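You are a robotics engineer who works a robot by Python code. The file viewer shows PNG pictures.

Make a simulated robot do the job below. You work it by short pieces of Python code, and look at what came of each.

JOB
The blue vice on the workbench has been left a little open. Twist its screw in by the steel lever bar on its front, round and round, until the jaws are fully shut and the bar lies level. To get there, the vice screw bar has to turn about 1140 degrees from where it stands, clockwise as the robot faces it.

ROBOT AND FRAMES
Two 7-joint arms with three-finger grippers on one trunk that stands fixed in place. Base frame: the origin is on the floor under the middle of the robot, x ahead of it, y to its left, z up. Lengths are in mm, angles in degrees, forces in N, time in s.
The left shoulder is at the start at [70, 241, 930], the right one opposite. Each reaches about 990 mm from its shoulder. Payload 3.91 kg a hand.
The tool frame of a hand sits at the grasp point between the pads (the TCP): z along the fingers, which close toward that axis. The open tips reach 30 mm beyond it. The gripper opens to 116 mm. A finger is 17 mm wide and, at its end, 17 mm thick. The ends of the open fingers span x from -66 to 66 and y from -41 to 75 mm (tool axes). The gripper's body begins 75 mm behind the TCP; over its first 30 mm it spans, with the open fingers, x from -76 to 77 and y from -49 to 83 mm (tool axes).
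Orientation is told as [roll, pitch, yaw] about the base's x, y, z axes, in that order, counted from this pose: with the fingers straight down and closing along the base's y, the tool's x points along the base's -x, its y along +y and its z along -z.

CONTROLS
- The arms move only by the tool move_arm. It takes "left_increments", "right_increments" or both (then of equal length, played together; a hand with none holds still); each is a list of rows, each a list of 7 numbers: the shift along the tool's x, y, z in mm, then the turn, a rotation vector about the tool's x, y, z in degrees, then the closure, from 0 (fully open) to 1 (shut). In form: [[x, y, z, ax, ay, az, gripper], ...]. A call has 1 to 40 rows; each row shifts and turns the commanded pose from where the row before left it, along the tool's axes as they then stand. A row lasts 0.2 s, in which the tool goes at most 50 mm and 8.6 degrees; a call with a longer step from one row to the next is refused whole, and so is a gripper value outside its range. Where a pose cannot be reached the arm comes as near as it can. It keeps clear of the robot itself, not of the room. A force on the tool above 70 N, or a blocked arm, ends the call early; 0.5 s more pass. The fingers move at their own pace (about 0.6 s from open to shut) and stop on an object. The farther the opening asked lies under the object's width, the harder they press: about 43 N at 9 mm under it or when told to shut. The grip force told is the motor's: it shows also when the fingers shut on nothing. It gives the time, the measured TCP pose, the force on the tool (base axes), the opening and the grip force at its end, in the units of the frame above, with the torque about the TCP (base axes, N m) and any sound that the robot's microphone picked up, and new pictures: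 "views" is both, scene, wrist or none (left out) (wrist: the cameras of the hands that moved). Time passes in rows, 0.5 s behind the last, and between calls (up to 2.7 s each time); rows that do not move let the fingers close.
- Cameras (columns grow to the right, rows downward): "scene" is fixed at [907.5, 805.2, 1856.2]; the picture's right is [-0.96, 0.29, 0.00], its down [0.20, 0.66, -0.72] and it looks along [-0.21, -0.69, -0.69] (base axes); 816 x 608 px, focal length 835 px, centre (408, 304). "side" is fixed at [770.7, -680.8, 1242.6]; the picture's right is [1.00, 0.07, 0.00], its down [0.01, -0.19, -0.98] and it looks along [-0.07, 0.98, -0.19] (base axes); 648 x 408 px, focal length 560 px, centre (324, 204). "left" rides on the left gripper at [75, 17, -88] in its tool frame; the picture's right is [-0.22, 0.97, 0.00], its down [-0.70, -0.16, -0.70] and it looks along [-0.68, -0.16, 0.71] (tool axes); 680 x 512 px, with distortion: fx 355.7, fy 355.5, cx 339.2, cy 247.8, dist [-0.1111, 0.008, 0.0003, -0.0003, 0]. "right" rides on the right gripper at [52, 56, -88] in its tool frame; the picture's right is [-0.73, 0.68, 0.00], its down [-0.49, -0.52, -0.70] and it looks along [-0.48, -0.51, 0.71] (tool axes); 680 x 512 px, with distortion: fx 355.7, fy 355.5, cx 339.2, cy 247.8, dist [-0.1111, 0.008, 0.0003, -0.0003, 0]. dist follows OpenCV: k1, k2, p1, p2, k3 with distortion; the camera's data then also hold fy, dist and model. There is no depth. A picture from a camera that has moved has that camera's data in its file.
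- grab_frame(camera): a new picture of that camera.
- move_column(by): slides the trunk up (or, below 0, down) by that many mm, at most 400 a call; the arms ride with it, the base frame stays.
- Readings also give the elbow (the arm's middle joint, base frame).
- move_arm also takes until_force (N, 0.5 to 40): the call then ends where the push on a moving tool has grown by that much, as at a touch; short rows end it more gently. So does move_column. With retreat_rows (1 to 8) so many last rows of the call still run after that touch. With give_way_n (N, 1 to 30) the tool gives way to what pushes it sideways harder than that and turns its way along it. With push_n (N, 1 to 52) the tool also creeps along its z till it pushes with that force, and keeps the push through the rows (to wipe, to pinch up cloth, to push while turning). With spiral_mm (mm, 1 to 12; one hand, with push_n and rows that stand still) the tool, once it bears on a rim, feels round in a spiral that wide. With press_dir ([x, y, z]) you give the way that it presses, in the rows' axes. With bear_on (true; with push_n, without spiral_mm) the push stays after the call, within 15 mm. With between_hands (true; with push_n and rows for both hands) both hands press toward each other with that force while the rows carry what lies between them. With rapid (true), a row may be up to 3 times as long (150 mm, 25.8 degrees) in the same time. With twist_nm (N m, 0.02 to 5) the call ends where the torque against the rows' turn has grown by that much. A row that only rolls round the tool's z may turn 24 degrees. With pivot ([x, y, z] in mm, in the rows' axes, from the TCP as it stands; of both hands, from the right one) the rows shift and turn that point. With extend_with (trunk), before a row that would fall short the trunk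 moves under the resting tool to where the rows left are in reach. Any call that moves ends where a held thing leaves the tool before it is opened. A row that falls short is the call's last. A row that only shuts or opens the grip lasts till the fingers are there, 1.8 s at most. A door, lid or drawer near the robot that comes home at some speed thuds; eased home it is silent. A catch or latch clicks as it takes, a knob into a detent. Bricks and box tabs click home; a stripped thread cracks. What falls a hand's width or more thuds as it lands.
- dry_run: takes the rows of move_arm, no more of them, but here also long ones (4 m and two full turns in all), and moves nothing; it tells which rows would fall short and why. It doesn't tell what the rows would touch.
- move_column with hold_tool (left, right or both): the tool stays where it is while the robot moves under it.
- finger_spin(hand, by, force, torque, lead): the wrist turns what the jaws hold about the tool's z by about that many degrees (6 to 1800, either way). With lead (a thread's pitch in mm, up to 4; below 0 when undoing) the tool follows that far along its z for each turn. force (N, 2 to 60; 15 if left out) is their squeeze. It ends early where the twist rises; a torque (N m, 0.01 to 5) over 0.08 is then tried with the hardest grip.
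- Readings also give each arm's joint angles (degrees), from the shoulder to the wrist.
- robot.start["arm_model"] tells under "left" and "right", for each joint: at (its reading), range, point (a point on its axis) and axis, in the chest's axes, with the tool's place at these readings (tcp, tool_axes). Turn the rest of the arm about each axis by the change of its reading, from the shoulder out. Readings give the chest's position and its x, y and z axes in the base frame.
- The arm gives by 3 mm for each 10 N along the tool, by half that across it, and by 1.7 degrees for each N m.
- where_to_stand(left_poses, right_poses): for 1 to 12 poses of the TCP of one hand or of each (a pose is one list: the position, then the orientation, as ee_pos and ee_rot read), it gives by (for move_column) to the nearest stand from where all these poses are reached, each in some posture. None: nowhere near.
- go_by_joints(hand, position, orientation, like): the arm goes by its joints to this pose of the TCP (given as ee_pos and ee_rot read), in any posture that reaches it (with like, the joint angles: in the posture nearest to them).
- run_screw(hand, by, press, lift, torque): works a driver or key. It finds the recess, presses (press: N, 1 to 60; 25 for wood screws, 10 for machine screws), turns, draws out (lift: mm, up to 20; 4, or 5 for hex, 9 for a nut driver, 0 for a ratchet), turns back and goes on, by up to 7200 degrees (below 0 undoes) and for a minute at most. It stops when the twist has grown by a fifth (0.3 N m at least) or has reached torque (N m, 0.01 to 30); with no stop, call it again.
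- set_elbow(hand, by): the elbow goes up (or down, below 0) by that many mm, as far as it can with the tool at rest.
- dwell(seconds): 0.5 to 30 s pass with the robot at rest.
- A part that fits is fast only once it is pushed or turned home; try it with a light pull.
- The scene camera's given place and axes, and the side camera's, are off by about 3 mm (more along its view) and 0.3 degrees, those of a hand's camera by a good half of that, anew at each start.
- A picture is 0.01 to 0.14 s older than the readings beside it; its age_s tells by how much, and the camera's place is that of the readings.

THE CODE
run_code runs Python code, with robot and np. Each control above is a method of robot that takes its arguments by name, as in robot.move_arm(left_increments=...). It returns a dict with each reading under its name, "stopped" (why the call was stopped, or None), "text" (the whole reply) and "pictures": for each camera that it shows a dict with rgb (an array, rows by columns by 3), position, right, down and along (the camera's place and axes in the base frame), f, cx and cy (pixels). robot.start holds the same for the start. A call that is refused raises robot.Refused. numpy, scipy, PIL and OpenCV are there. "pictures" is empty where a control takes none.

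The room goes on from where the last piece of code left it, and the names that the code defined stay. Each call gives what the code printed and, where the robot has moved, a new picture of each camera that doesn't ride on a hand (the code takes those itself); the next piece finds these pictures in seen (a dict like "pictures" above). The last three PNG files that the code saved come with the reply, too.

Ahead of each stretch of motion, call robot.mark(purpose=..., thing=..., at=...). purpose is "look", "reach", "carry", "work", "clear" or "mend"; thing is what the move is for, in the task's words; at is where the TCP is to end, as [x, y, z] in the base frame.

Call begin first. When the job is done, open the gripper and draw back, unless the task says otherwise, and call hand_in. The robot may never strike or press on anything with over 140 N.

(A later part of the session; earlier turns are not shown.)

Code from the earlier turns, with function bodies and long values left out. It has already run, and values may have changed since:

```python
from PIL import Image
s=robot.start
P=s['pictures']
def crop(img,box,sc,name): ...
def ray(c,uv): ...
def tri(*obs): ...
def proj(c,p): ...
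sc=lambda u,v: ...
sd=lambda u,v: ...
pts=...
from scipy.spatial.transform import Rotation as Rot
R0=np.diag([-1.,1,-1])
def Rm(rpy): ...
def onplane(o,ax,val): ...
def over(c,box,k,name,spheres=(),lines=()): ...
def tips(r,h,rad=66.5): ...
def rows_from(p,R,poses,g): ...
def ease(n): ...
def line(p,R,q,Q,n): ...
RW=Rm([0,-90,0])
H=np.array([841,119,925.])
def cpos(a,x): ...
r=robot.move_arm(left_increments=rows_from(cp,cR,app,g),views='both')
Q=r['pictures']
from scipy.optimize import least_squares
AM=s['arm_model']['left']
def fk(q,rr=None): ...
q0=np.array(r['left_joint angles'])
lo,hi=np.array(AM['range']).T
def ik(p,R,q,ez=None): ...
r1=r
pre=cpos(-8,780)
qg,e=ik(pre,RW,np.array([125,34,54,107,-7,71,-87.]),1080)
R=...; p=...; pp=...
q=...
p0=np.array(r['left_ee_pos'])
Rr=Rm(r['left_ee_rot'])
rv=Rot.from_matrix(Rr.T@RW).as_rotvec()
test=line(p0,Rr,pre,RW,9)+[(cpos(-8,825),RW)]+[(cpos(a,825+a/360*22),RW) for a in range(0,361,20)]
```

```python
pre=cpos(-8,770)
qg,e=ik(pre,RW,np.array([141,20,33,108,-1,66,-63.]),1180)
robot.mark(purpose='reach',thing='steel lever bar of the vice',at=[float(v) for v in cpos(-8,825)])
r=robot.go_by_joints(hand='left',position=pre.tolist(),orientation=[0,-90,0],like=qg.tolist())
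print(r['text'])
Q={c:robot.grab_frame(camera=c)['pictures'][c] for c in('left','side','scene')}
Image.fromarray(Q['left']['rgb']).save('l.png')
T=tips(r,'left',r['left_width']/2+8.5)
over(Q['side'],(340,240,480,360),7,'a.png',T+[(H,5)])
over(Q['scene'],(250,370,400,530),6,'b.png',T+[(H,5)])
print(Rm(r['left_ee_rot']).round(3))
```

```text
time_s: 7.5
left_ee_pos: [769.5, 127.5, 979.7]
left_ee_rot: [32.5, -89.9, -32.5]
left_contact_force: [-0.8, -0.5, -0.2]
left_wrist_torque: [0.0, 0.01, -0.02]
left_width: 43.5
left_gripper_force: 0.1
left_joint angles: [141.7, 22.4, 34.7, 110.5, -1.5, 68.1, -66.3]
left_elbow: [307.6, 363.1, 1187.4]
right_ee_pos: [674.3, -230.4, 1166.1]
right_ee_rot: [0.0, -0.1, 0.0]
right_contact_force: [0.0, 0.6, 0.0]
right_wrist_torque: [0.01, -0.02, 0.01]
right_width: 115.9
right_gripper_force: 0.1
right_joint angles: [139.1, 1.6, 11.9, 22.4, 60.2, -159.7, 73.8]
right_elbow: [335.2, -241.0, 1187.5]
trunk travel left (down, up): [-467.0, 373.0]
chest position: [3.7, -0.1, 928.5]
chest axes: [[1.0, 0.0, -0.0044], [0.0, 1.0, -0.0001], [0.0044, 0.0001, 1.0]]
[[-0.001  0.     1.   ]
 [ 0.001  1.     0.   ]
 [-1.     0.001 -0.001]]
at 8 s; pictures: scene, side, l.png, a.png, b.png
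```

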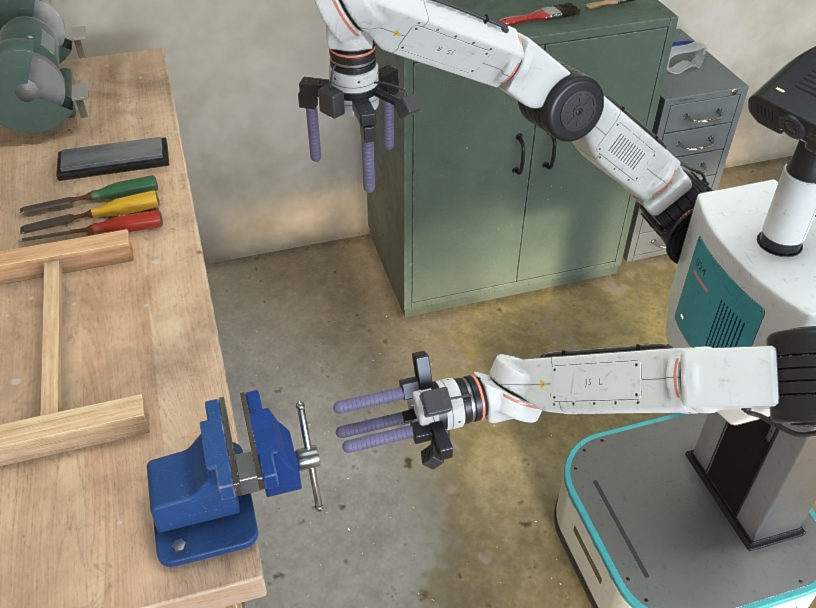

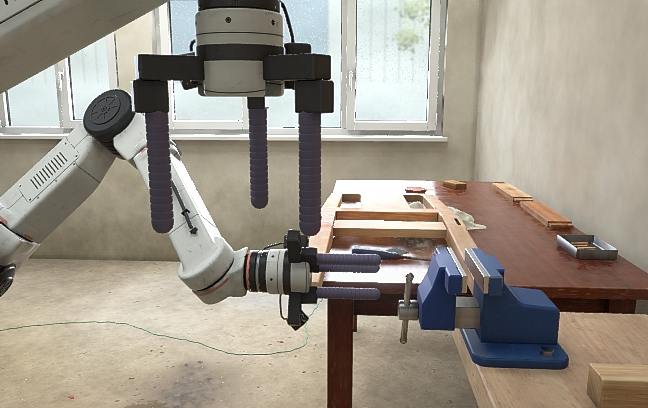

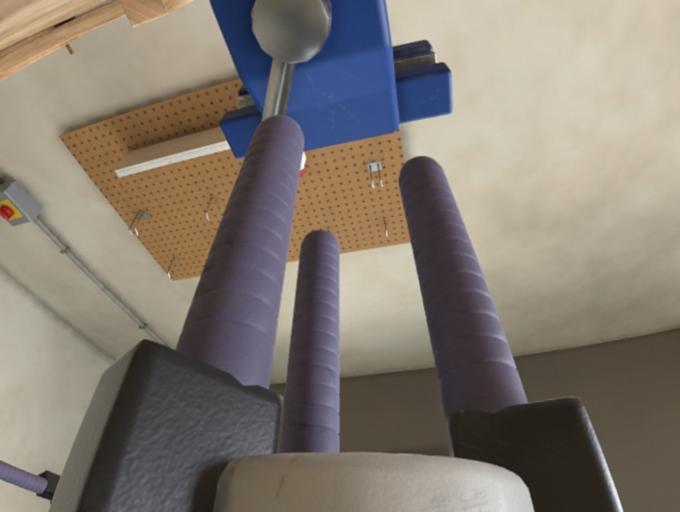

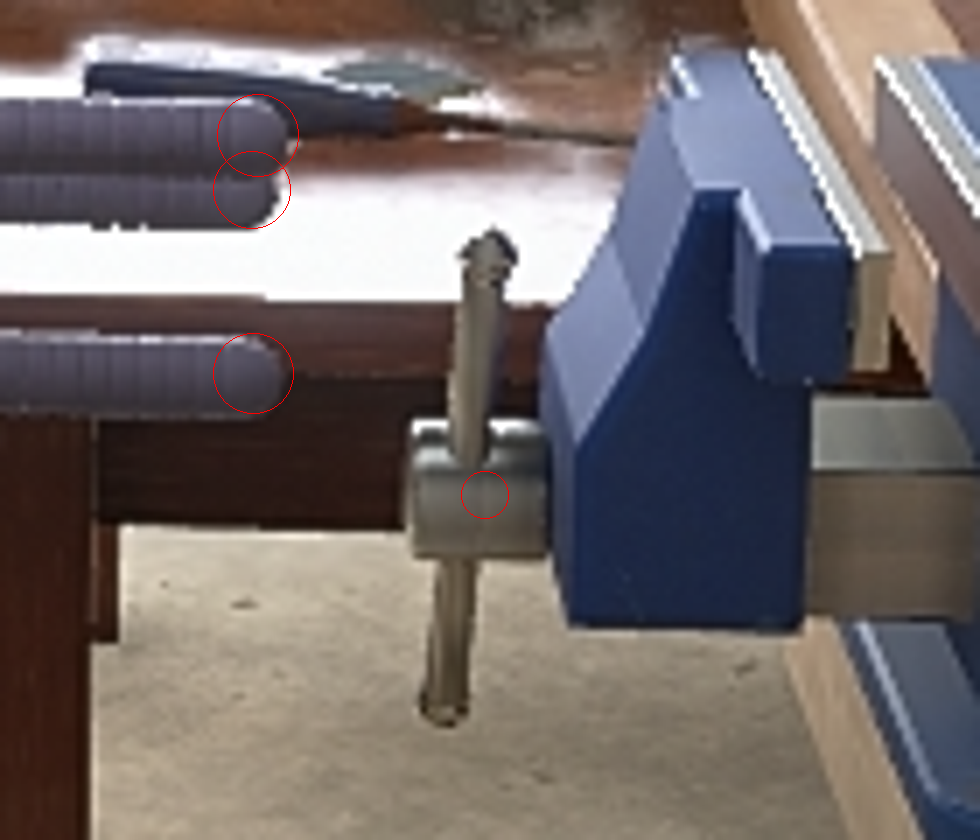

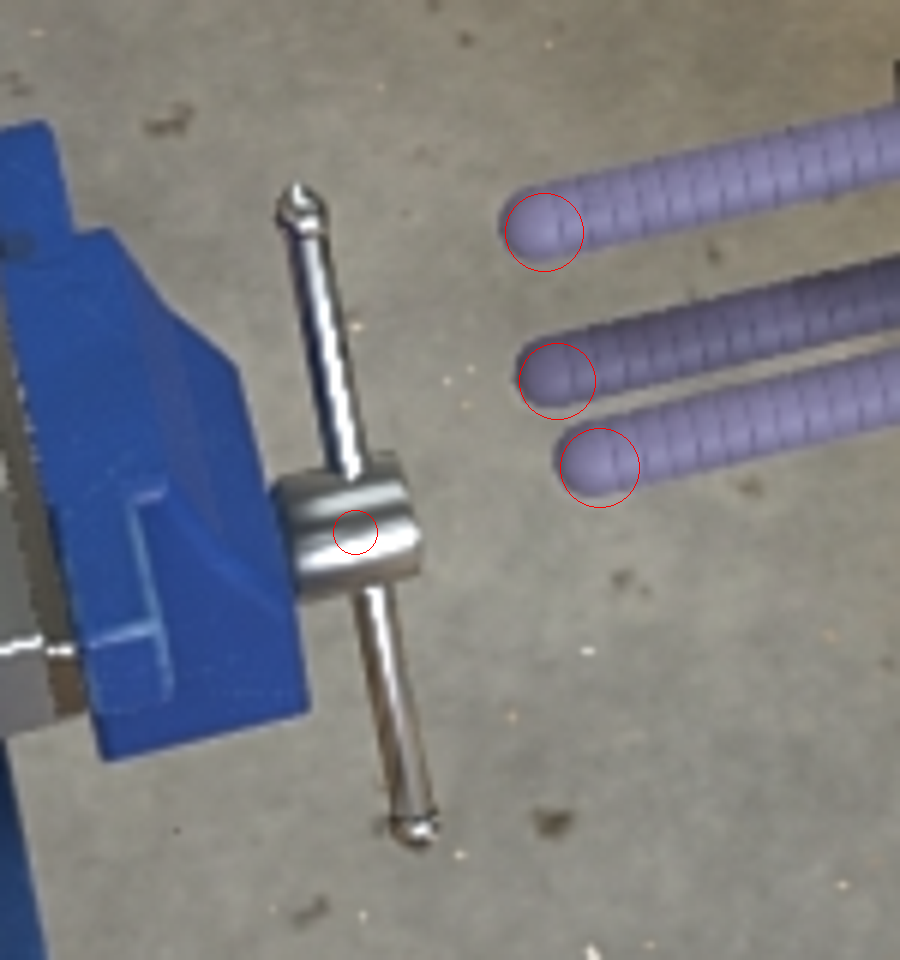

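```python
off={'side':np.array([-9/7,2/7]),'scene':np.array([-5/6,-11/6])}
for k in('endR','endL','hub','hubface'):
    (c1,u1),(c2,u2)=pts[k];print(k,tri((c1,np.array(u1)-off['scene']),(c2,np.array(u2)-off['side'])))
print('hand cam hubface',tri((Q['left'],(288,24)),(r1['pictures']['left'],(130+345/5-.5,378/5-.5)),(P['left'],(150+323/5-.5,200+281/5-.5))))
```

```text
endR (array([838.73282778,  81.42748025, 991.175677  ]), [0.3, 0.3])
endL (array([839.2078083 , 158.59567141, 859.8049153 ]), [0.5, 0.5])
hub (array([838.92965632, 121.50418403, 924.26376106]), [0.2, 0.2])
hubface (array([827.35546871, 122.04934966, 925.01644233]), [0.1, 0.1])
hand cam hubface (array([828.76710221, 120.30131876, 928.51603887]), [1.5, 1.1, 1.9])
at 8 s; pictures: none, as the robot has not moved
```

```python
H=np.array([839.5,120.3,926.]);PITCH=7.05
def crank(a): return cpos(a,823.5+max(0,a-8)/360*PITCH)
cp=np.array(r['left_ee_pos']);cR=Rm(r['left_ee_rot'])
way=[cpos(-8,x) for x in (775,785,798,811)]+[cpos(-7,820),crank(-3)]+[crank(a) for a in (2,7,12,17,23,30,38,47,57,67,77,87,96,102)]
rows=rows_from(cp,cR,[(p,RW) for p in way],1)
d=robot.dry_run(left_increments=rows+rows_from(way[-1],RW,[(crank(a),RW) for a in range(120,500,20)],1))['text'];print(d)
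if 'every row' in d:
    robot.mark(purpose='work',thing='steel lever bar of the vice',at=crank(1148).tolist())
    r=robot.move_arm(left_increments=rows,views='wrist');cp,cR=way[-1],RW;A=102
    print(r['text'],cp)
def look(ang):
    global Q
    Q={c:robot.grab_frame(camera=c)['pictures'][c] for c in('left','side','scene')}
    Image.fromarray(Q['left']['rgb']).save('l.png')
    h=np.array([838.1,117.3,926])+[(ang-30.5)/360*PITCH,0,0];u=np.array([0,-np.sin(np.radians(ang)),np.cos(np.radians(ang))])
    S=[(h+76*u,6),(h-76*u,6),(h,3)]
    over(Q['side'],(370,240,510,370),7,'a.png',S);over(Q['scene'],(200,370,370,530),6,'b.png',S)
look(124)
```

```text
every row is in reach
time_s: 12.1
left_ee_pos: [827.6, 63.6, 914.8]
left_ee_rot: [20.2, -89.8, -20.2]
left_contact_force: [-0.2, 0.0, 1.2]
left_wrist_torque: [0.04, -0.01, -0.01]
left_width: 8.1
left_gripper_force: 43.0
left_joint angles: [129.2, 10.9, 36.1, 96.2, -2.0, 69.6, -63.1]
left_elbow: [371.0, 293.9, 1138.0]
right_ee_pos: [674.0, -231.0, 1167.2]
right_ee_rot: [0.0, -0.1, 0.0]
right_contact_force: [-0.2, -0.4, 0.1]
right_wrist_torque: [0.0, -0.03, -0.01]
right_width: 115.9
right_gripper_force: 0.1
right_joint angles: [139.0, 1.6, 12.0, 22.2, 60.5, -160.1, 74.0]
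right_elbow: [336.6, -239.8, 1190.6]
left joints allow a turn about the tool's z of: [80.0, -320.0]
trunk travel left (down, up): [-467.0, 373.0]
chest position: [3.8, -0.5, 928.3]
chest axes: [[1.0, -0.0002, -0.0045], [0.0002, 1.0, 0.0003], [0.0045, -0.0003, 1.0]] [825.34083333  65.52373436 914.35694531]
at 12 s; pictures: scene, side, l.png, a.png, b.png
```

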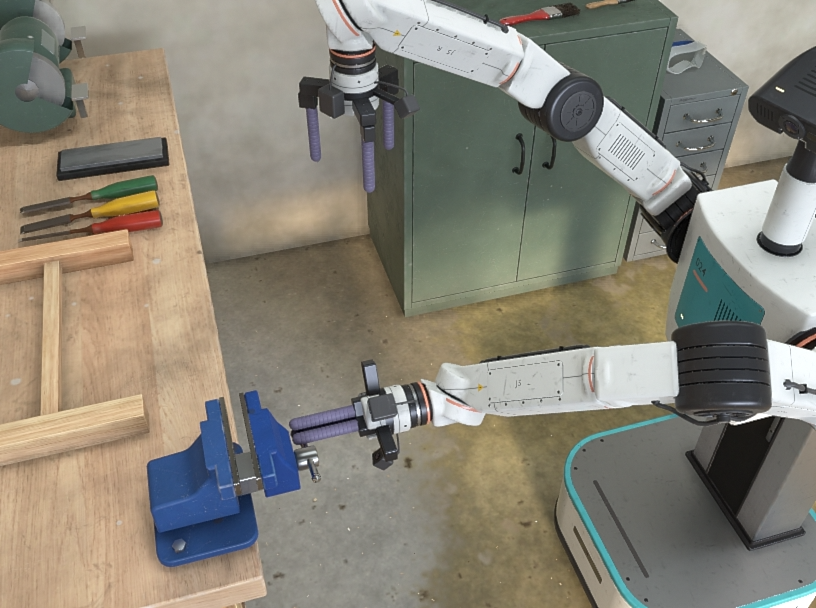

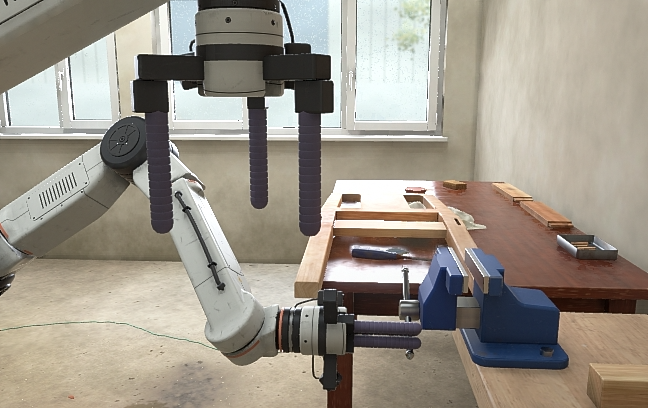

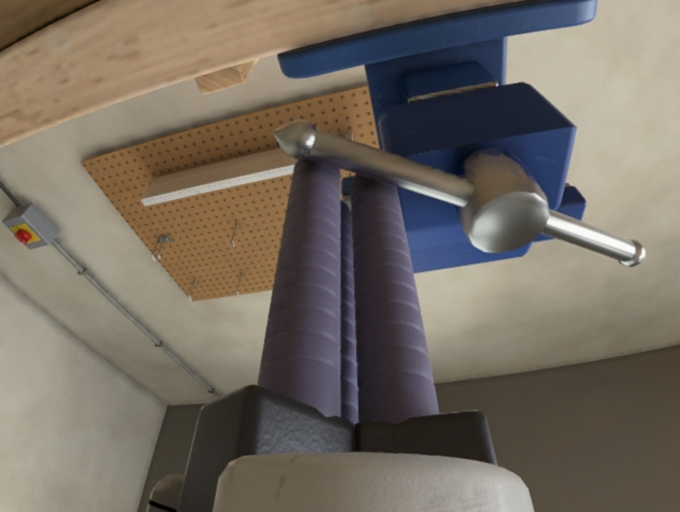

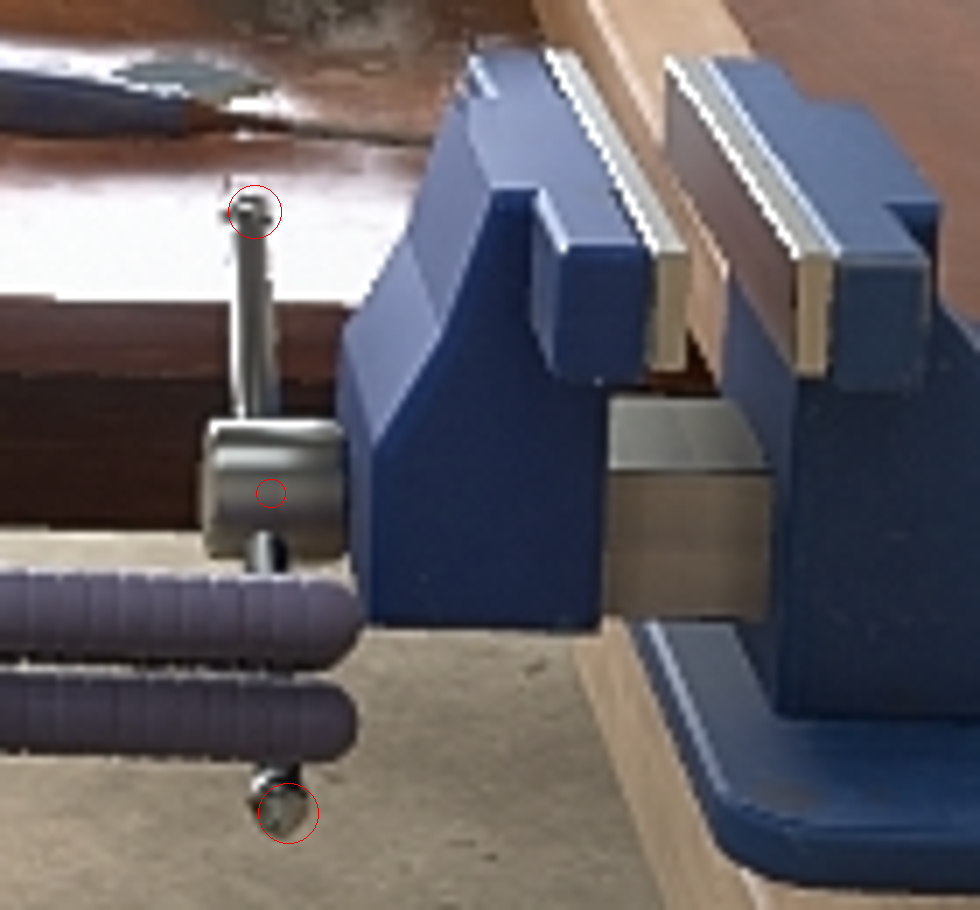

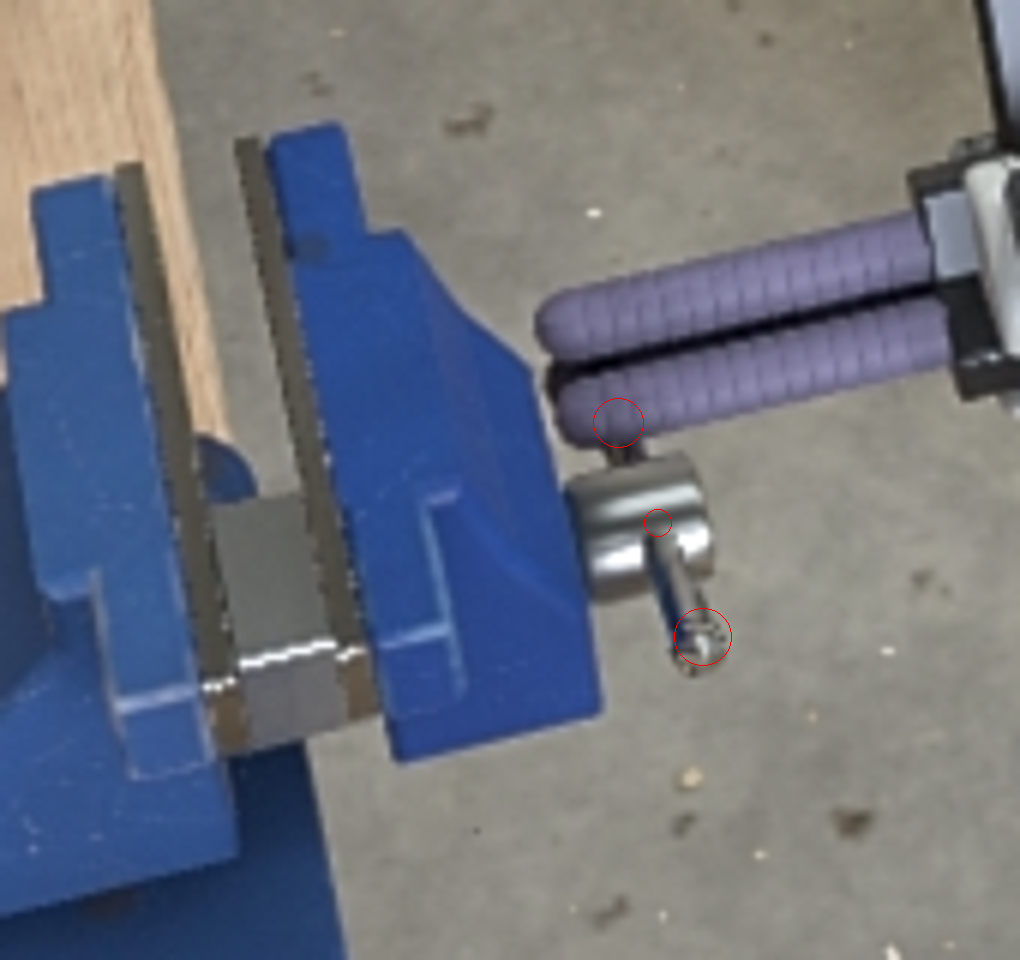

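```python
def crank(a):
    b=np.clip((a-102)/60,0,1);rad=56-2*b
    return np.array([823.5-3*b+(a-8)/360*PITCH,H[1]+b*1.0-rad*np.sin(np.radians(a)),H[2]+rad*np.cos(np.radians(a))])
def angs(a0,a1,n,k=2.5):
    v=np.minimum(1,np.minimum(np.arange(n)+1,np.arange(n)[::-1]+1)/k);return a0+(a1-a0)*np.cumsum(v)/v.sum()
aa=angs(102,700,36)
way=[crank(a) for a in aa];rows=rows_from(cp,RW,[(p,RW) for p in way],1)
d=robot.dry_run(left_increments=rows)['text'];print(d)
if 'every row' in d:
    robot.mark(purpose='work',thing='steel lever bar of the vice',at=way[-1].tolist())
    r=robot.move_arm(left_increments=rows);cp=way[-1];A=700
    print(r['text'],cp)
look(724)
```

```text
every row is in reach
time_s: 22.1
left_ee_pos: [833.5, 138.4, 978.3]
left_ee_rot: [-170.9, -89.8, 171.0]
left_contact_force: [-1.1, 1.1, -1.5]
left_wrist_torque: [0.04, 0.03, 0.01]
left_width: 8.1
left_gripper_force: 43.0
left_joint angles: [137.8, 17.8, 31.2, 98.4, -0.4, 59.3, -59.5]
left_elbow: [332.2, 338.9, 1175.2]
right_ee_pos: [673.9, -228.9, 1165.8]
right_ee_rot: [-0.1, -0.1, 0.0]
right_contact_force: [1.0, 0.0, 0.6]
right_wrist_torque: [0.0, 0.01, 0.03]
right_width: 115.9
right_gripper_force: 0.0
right_joint angles: [139.5, 1.6, 11.6, 23.3, 59.0, -158.0, 72.3]
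right_elbow: [334.4, -243.8, 1189.9]
left joints allow a turn about the tool's z of: [90.0, -330.0]
trunk travel left (down, up): [-467.0, 373.0]
chest position: [3.9, 0.1, 930.1]
chest axes: [[1.0, 0.0002, -0.0046], [-0.0002, 1.0, -0.0002], [0.0046, 0.0002, 1.0]] [834.05166667 139.76908774 976.74340152]
at 22 s; pictures: scene, side, l.png, a.png, b.png
```

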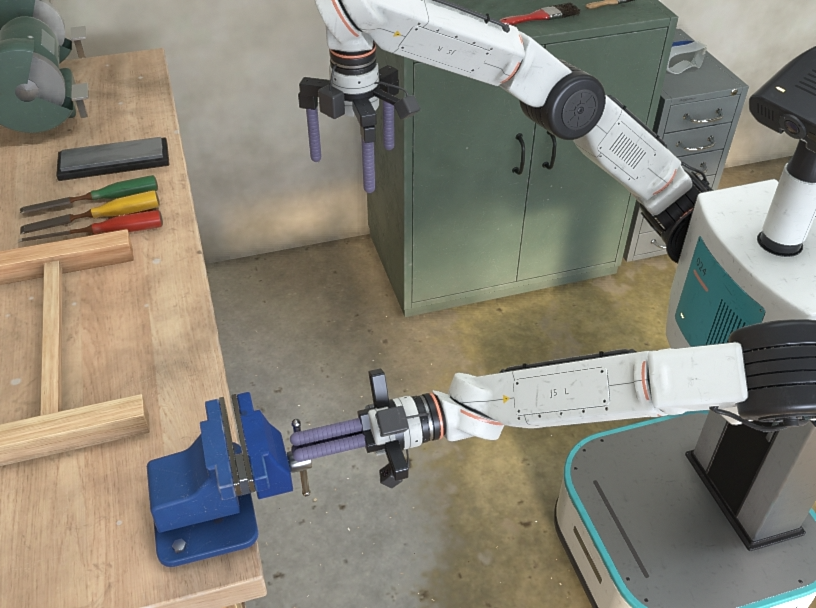

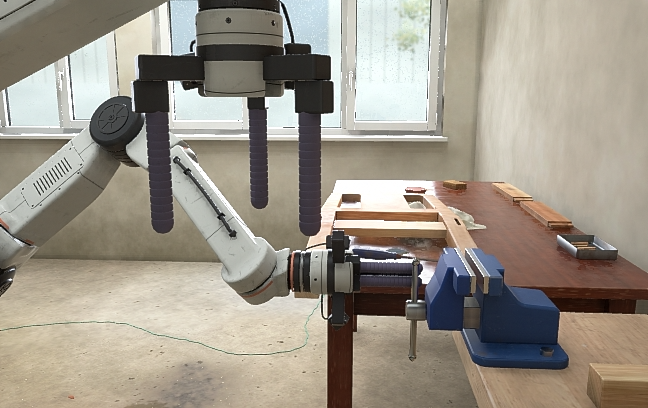

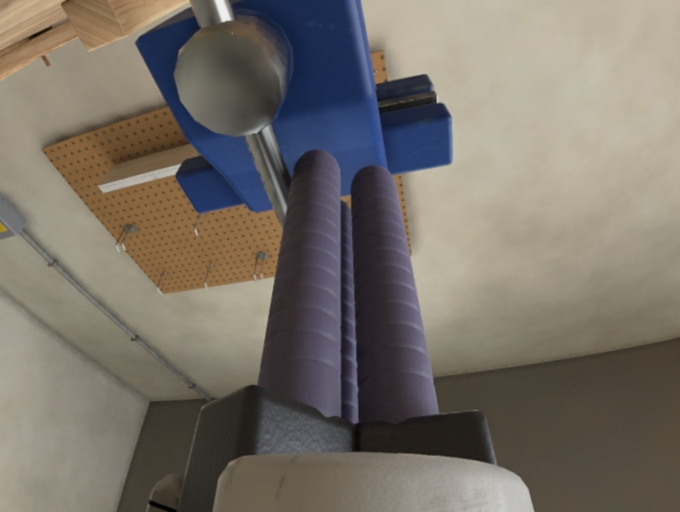

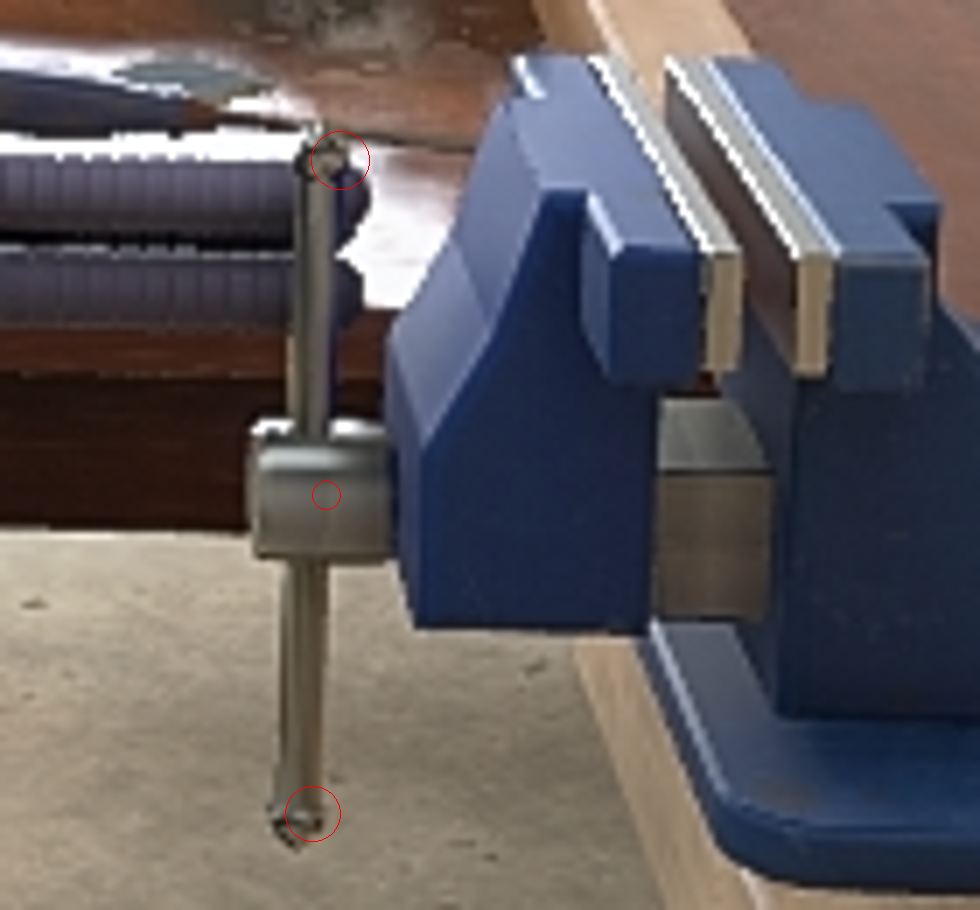

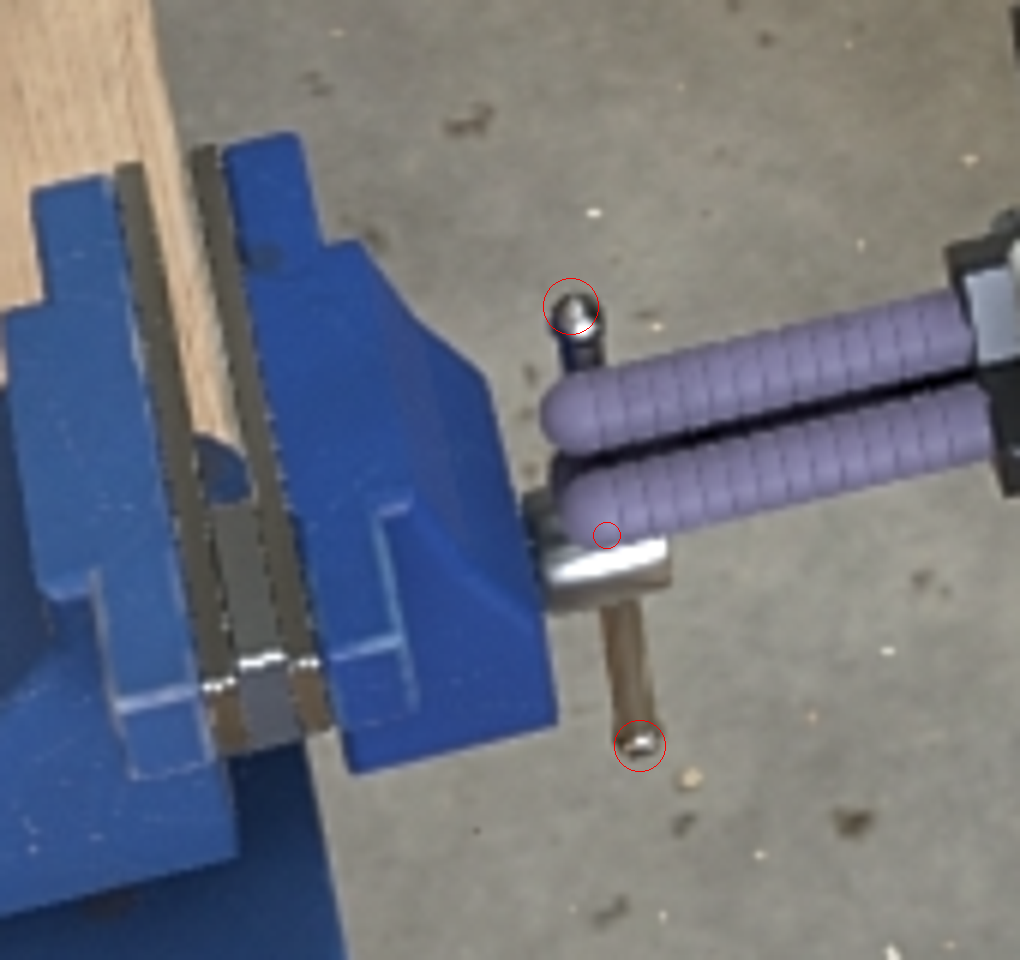

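```python
PITCH=6.0
x700=cp[0]
def crank(a): return np.array([x700+(a-700)/360*PITCH,H[1]+1-54*np.sin(np.radians(a)),H[2]+54*np.cos(np.radians(a))])
way=[crank(a) for a in angs(700,1128,26)];rows=rows_from(cp,RW,[(p,RW) for p in way],1)
robot.mark(purpose='work',thing='steel lever bar of the vice',at=crank(1147).tolist())
r=robot.move_arm(left_increments=rows);cp=way[-1]
print(r['text'],cp)
if r['stopped'] is None and np.linalg.norm(np.array(r['left_ee_pos'])-cp)<5 and np.linalg.norm(r['left_contact_force'])<8:
    way=[crank(a) for a in np.arange(1131,1153,3)]
    r=robot.move_arm(left_increments=rows_from(cp,RW,[(p,RW) for p in way],1),until_force=10);cp=way[-1]
    print(r['text'],cp)
look(1170)
```

```text
time_s: 28.1
left_ee_pos: [840.5, 77.4, 965.3]
left_ee_rot: [-172.4, -89.7, 172.6]
left_contact_force: [1.0, 1.0, 1.8]
left_wrist_torque: [0.04, -0.06, 0.0]
left_width: 8.1
left_gripper_force: 42.6
left_joint angles: [135.5, 8.7, 31.8, 93.9, 4.2, 61.7, -58.5]
left_elbow: [346.0, 280.4, 1174.6]
right_ee_pos: [674.8, -230.9, 1166.1]
right_ee_rot: [0.0, 0.0, 0.0]
right_contact_force: [-0.4, 1.2, 0.0]
right_wrist_torque: [0.03, -0.02, -0.02]
right_width: 115.9
right_gripper_force: 0.0
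right_joint angles: [139.0, 1.6, 12.0, 22.2, 60.5, -160.1, 74.0]
right_elbow: [335.8, -245.0, 1186.4]
left joints allow a turn about the tool's z of: [70.0, -330.0]
trunk travel left (down, up): [-467.0, 373.0]
chest position: [4.5, -0.8, 928.8]
chest axes: [[1.0, -0.0005, -0.0046], [0.0005, 1.0, 0.0002], [0.0046, -0.0002, 1.0]] [841.185       81.17017942 962.13305274]
time_s: 30.5
left_ee_pos: [841.6, 70.0, 950.6]
left_ee_rot: [-176.9, -89.5, 177.2]
left_contact_force: [-1.3, 1.1, 3.2]
left_wrist_torque: [-0.03, -0.03, 0.01]
left_width: 8.1
left_gripper_force: 42.8
left_joint angles: [134.1, 7.2, 31.6, 93.3, 3.7, 63.2, -58.0]
left_elbow: [353.0, 270.2, 1165.0]
right_ee_pos: [674.2, -232.5, 1166.3]
right_ee_rot: [0.0, -0.1, 0.0]
right_contact_force: [0.8, 1.2, 0.9]
right_wrist_torque: [-0.01, 0.03, -0.03]
right_width: 115.9
right_gripper_force: 0.0
right_joint angles: [139.0, 1.6, 11.9, 22.1, 60.5, -160.2, 74.0]
right_elbow: [334.8, -245.4, 1185.7]
left joints allow a turn about the tool's z of: [70.0, -330.0]
trunk travel left (down, up): [-466.0, 374.0]
chest position: [4.0, -0.6, 928.8]
chest axes: [[1.0, -0.0002, -0.004], [0.0002, 1.0, 0.0001], [0.004, -0.0001, 1.0]]
stopped in row 8 (left hand): the force on the tool changed by as much as was asked; the commanded pose now lies on the row's line, as far along as the tool got [841.585       69.94294812 942.6869177 ]
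at 31 s; pictures: scene, side, l.png, a.png, b.png
```

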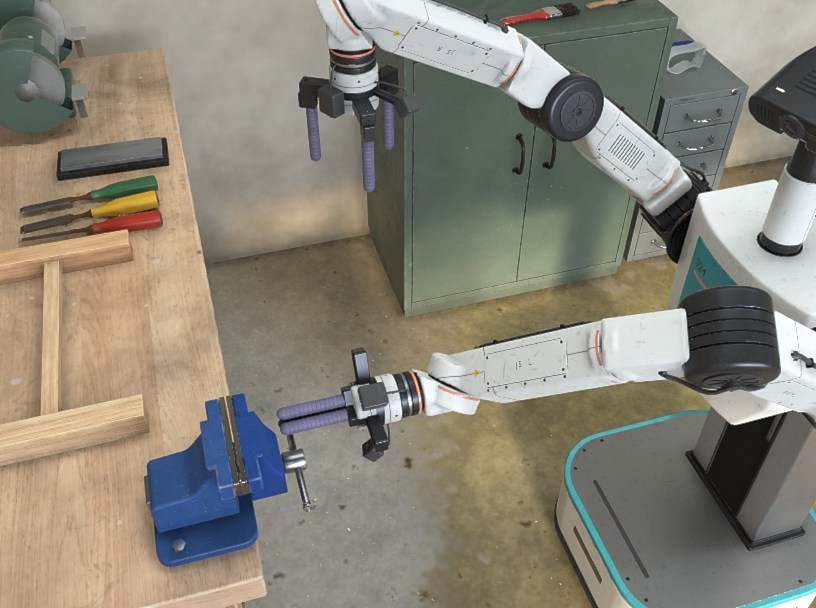

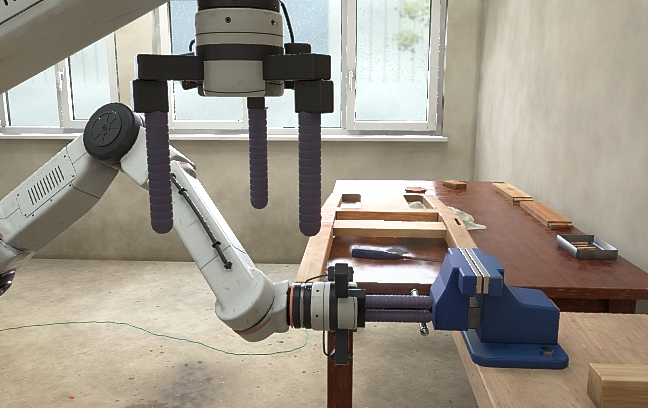

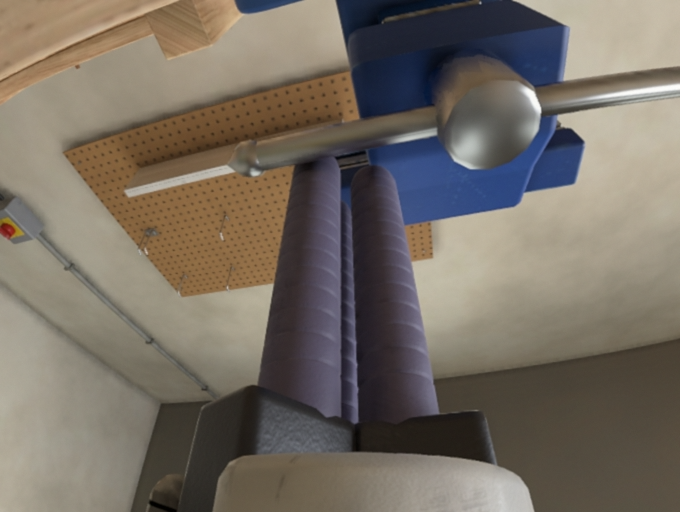

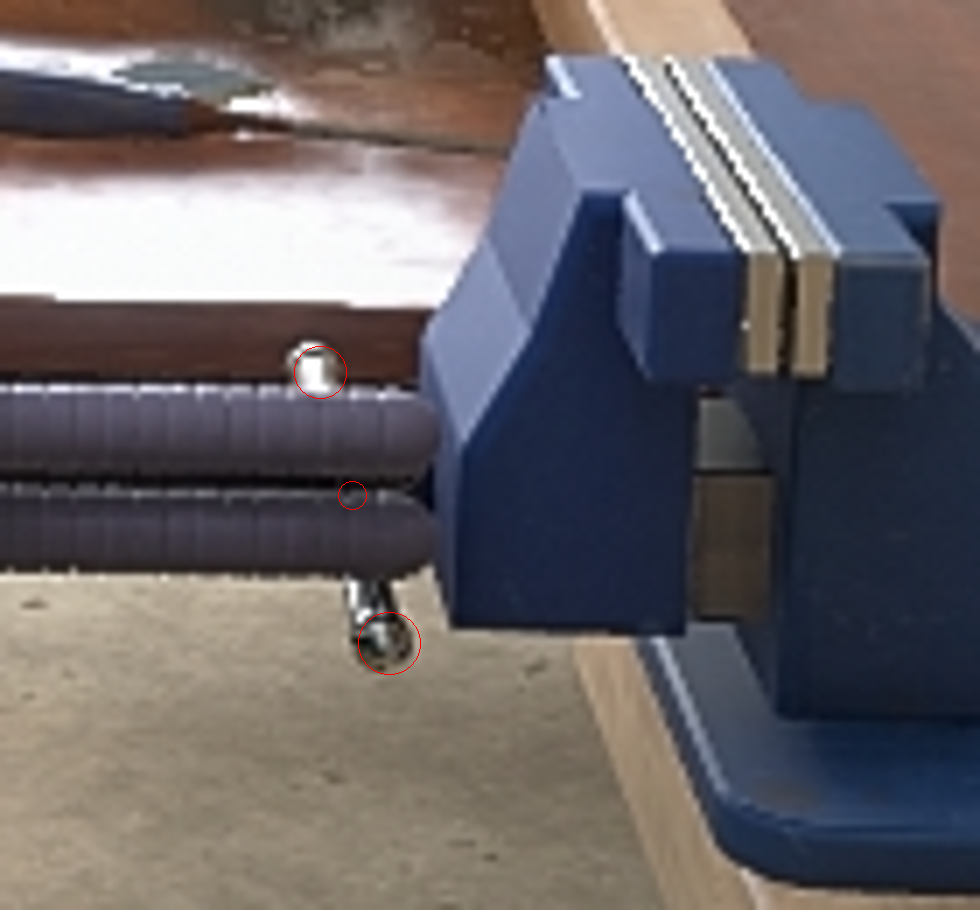

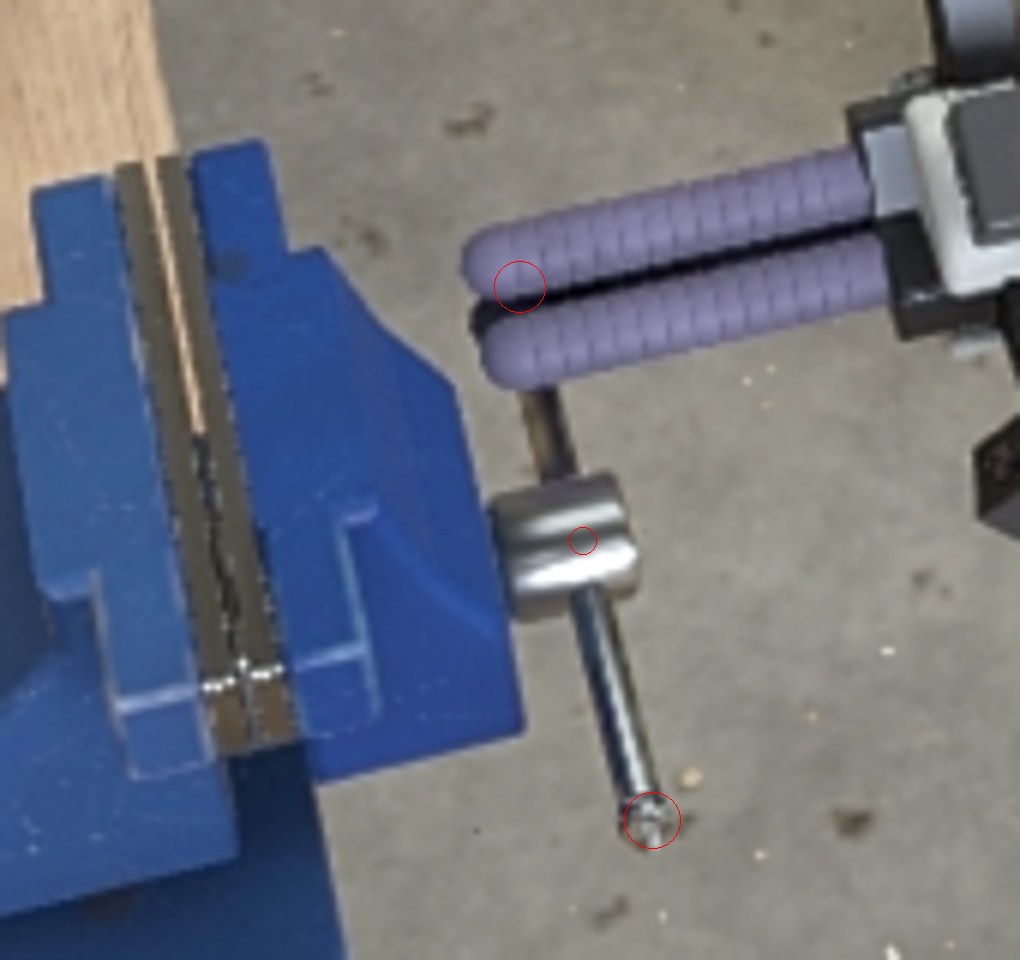

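```python
cp=np.array(r['left_ee_pos'])
robot.mark(purpose='work',thing='steel lever bar of the vice',at=(cp+[0,0,-2]).tolist())
way=[cp+np.array([0,-.15,-1.8])*i for i in range(1,9)]
r=robot.move_arm(left_increments=rows_from(cp,RW,[(p,RW) for p in way],1),until_force=22)
print(r['text'])
look(1170)
```

```text
time_s: 33.4
left_ee_pos: [841.5, 71.6, 950.1]
left_ee_rot: [-161.6, -89.3, 161.3]
left_contact_force: [0.4, -0.3, 5.4]
left_wrist_torque: [-0.07, -0.06, 0.01]
left_width: 8.1
left_gripper_force: 42.7
left_joint angles: [134.0, 7.4, 31.4, 93.2, 2.8, 63.0, -57.0]
left_elbow: [353.3, 272.0, 1163.2]
right_ee_pos: [674.1, -232.4, 1166.2]
right_ee_rot: [0.0, -0.1, 0.0]
right_contact_force: [-0.1, -0.1, 0.2]
right_wrist_torque: [-0.01, 0.0, 0.0]
right_width: 115.9
right_gripper_force: 0.0
right_joint angles: [138.9, 1.6, 12.0, 22.0, 60.6, -160.3, 74.2]
right_elbow: [334.8, -245.4, 1185.7]
left joints allow a turn about the tool's z of: [70.0, -330.0]
trunk travel left (down, up): [-466.0, 374.0]
chest position: [3.9, -0.3, 927.2]
chest axes: [[1.0, -0.0002, -0.0038], [0.0002, 1.0, 0.0004], [0.0038, -0.0004, 1.0]]
stopped in row 8 (left hand): the force on the tool changed by as much as was asked; the commanded pose now lies on the row's line, as far along as the tool got
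at 34 s; pictures: scene, side, l.png, a.png, b.png
```

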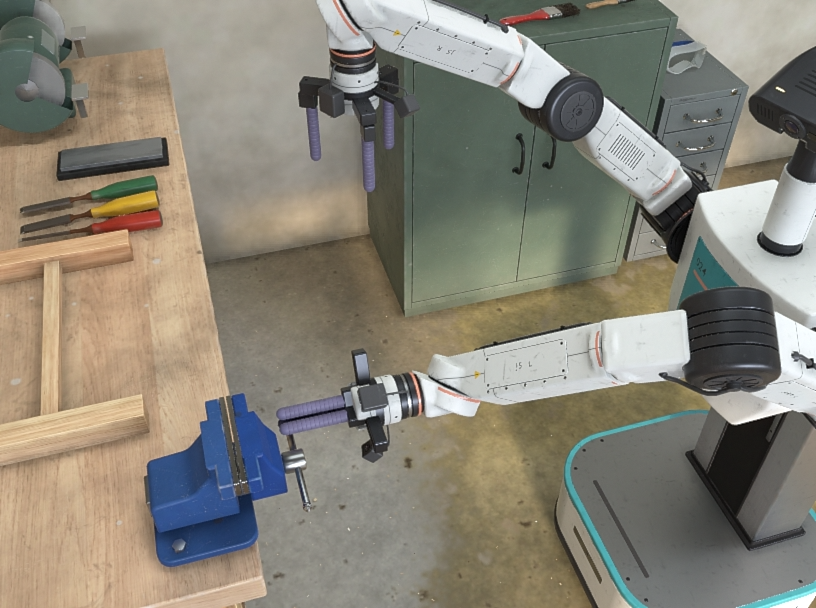

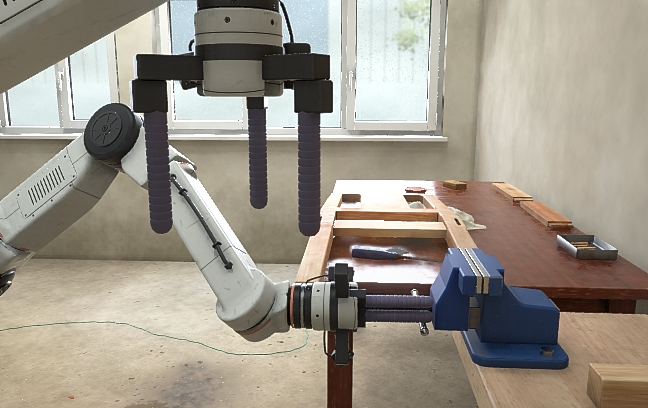

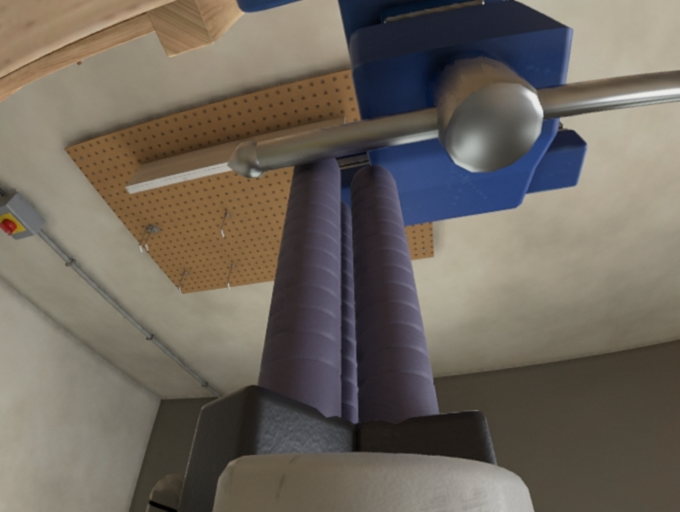

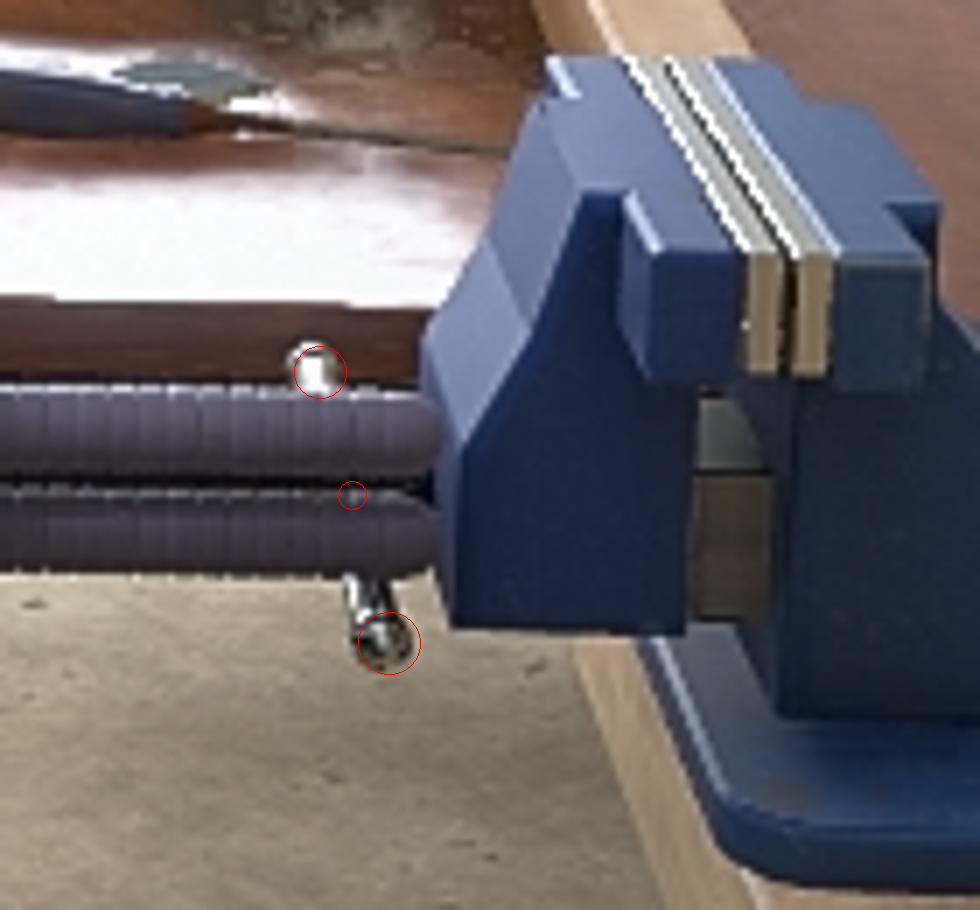

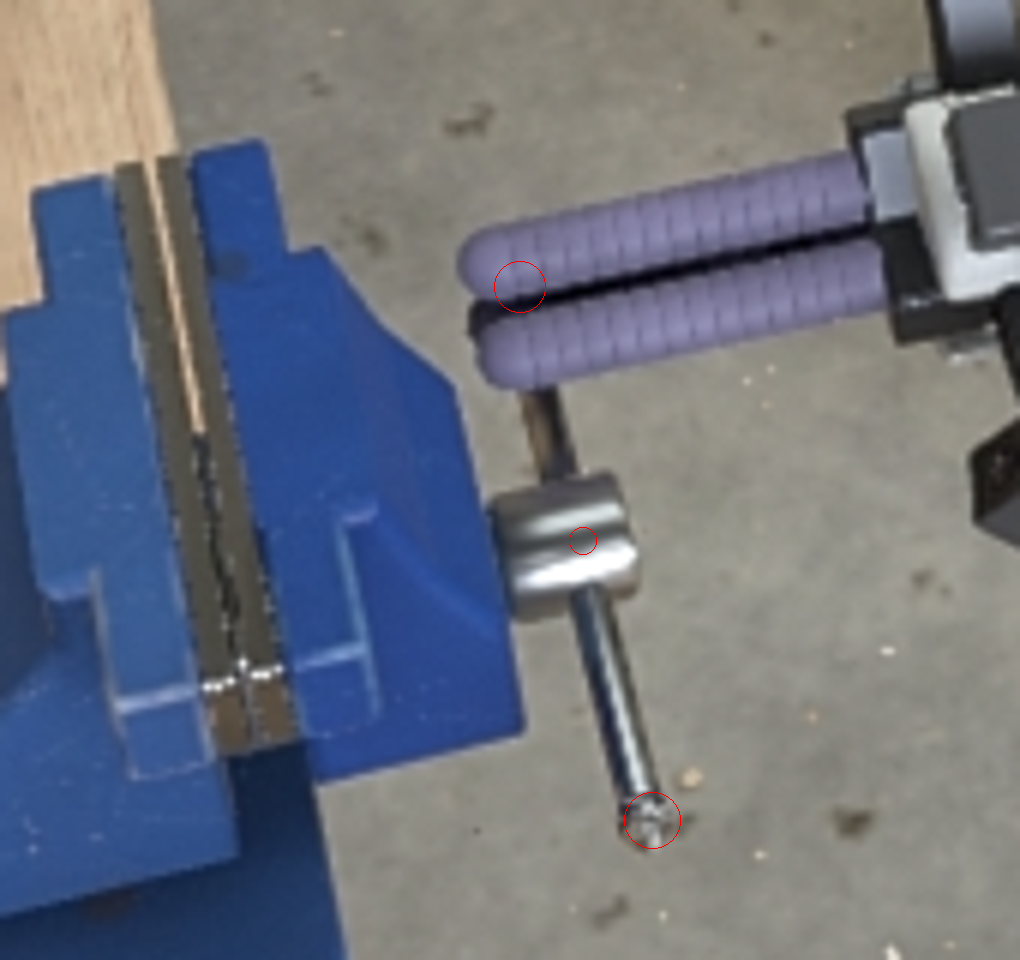

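```python
cp=np.array(r['left_ee_pos'])
offs=[(0,0,4),(-5,0,9),(-18,0,13),(-38,3,16),(-60,8,19),(-82,14,22),(-100,19,24),(-110,22,25)]
way=[cp+np.array(o) for o in offs]
rows=rows_from(cp,RW,[(p,RW) for p in way],[1,1,1,1,.7,.35,0,0])
d=robot.dry_run(left_increments=rows)['text'];print(d)
if 'every row' in d:
    robot.mark(purpose='clear',thing='steel lever bar of the vice',at=way[-1].tolist())
    r=robot.move_arm(left_increments=rows);print(r['text'])
look(1170)
```

```text
every row is in reach
time_s: 37.7
left_ee_pos: [731.6, 93.0, 973.8]
left_ee_rot: [-28.8, -90.0, 28.7]
left_contact_force: [0.2, -0.2, 0.1]
left_wrist_torque: [-0.03, 0.01, -0.03]
left_width: 115.6
left_gripper_force: 0.0
left_joint angles: [148.5, 12.2, 30.2, 115.8, 2.5, 71.3, -57.3]
left_elbow: [284.8, 301.5, 1226.2]
right_ee_pos: [674.3, -232.2, 1166.2]
right_ee_rot: [0.0, -0.1, 0.0]
right_contact_force: [-0.1, -0.8, 0.0]
right_wrist_torque: [-0.01, -0.04, -0.04]
right_width: 115.9
right_gripper_force: 0.2
right_joint angles: [139.0, 1.6, 11.9, 22.3, 60.3, -159.9, 73.8]
right_elbow: [337.3, -244.3, 1186.2]
left joints allow a turn about the tool's z of: [70.0, -330.0]
trunk travel left (down, up): [-466.0, 374.0]
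chest position: [4.1, -0.0, 927.6]
chest axes: [[1.0, 0.0, -0.0041], [0.0, 1.0, 0.0001], [0.0041, -0.0001, 1.0]]
at 38 s; pictures: scene, side, l.png, a.png, b.png
```

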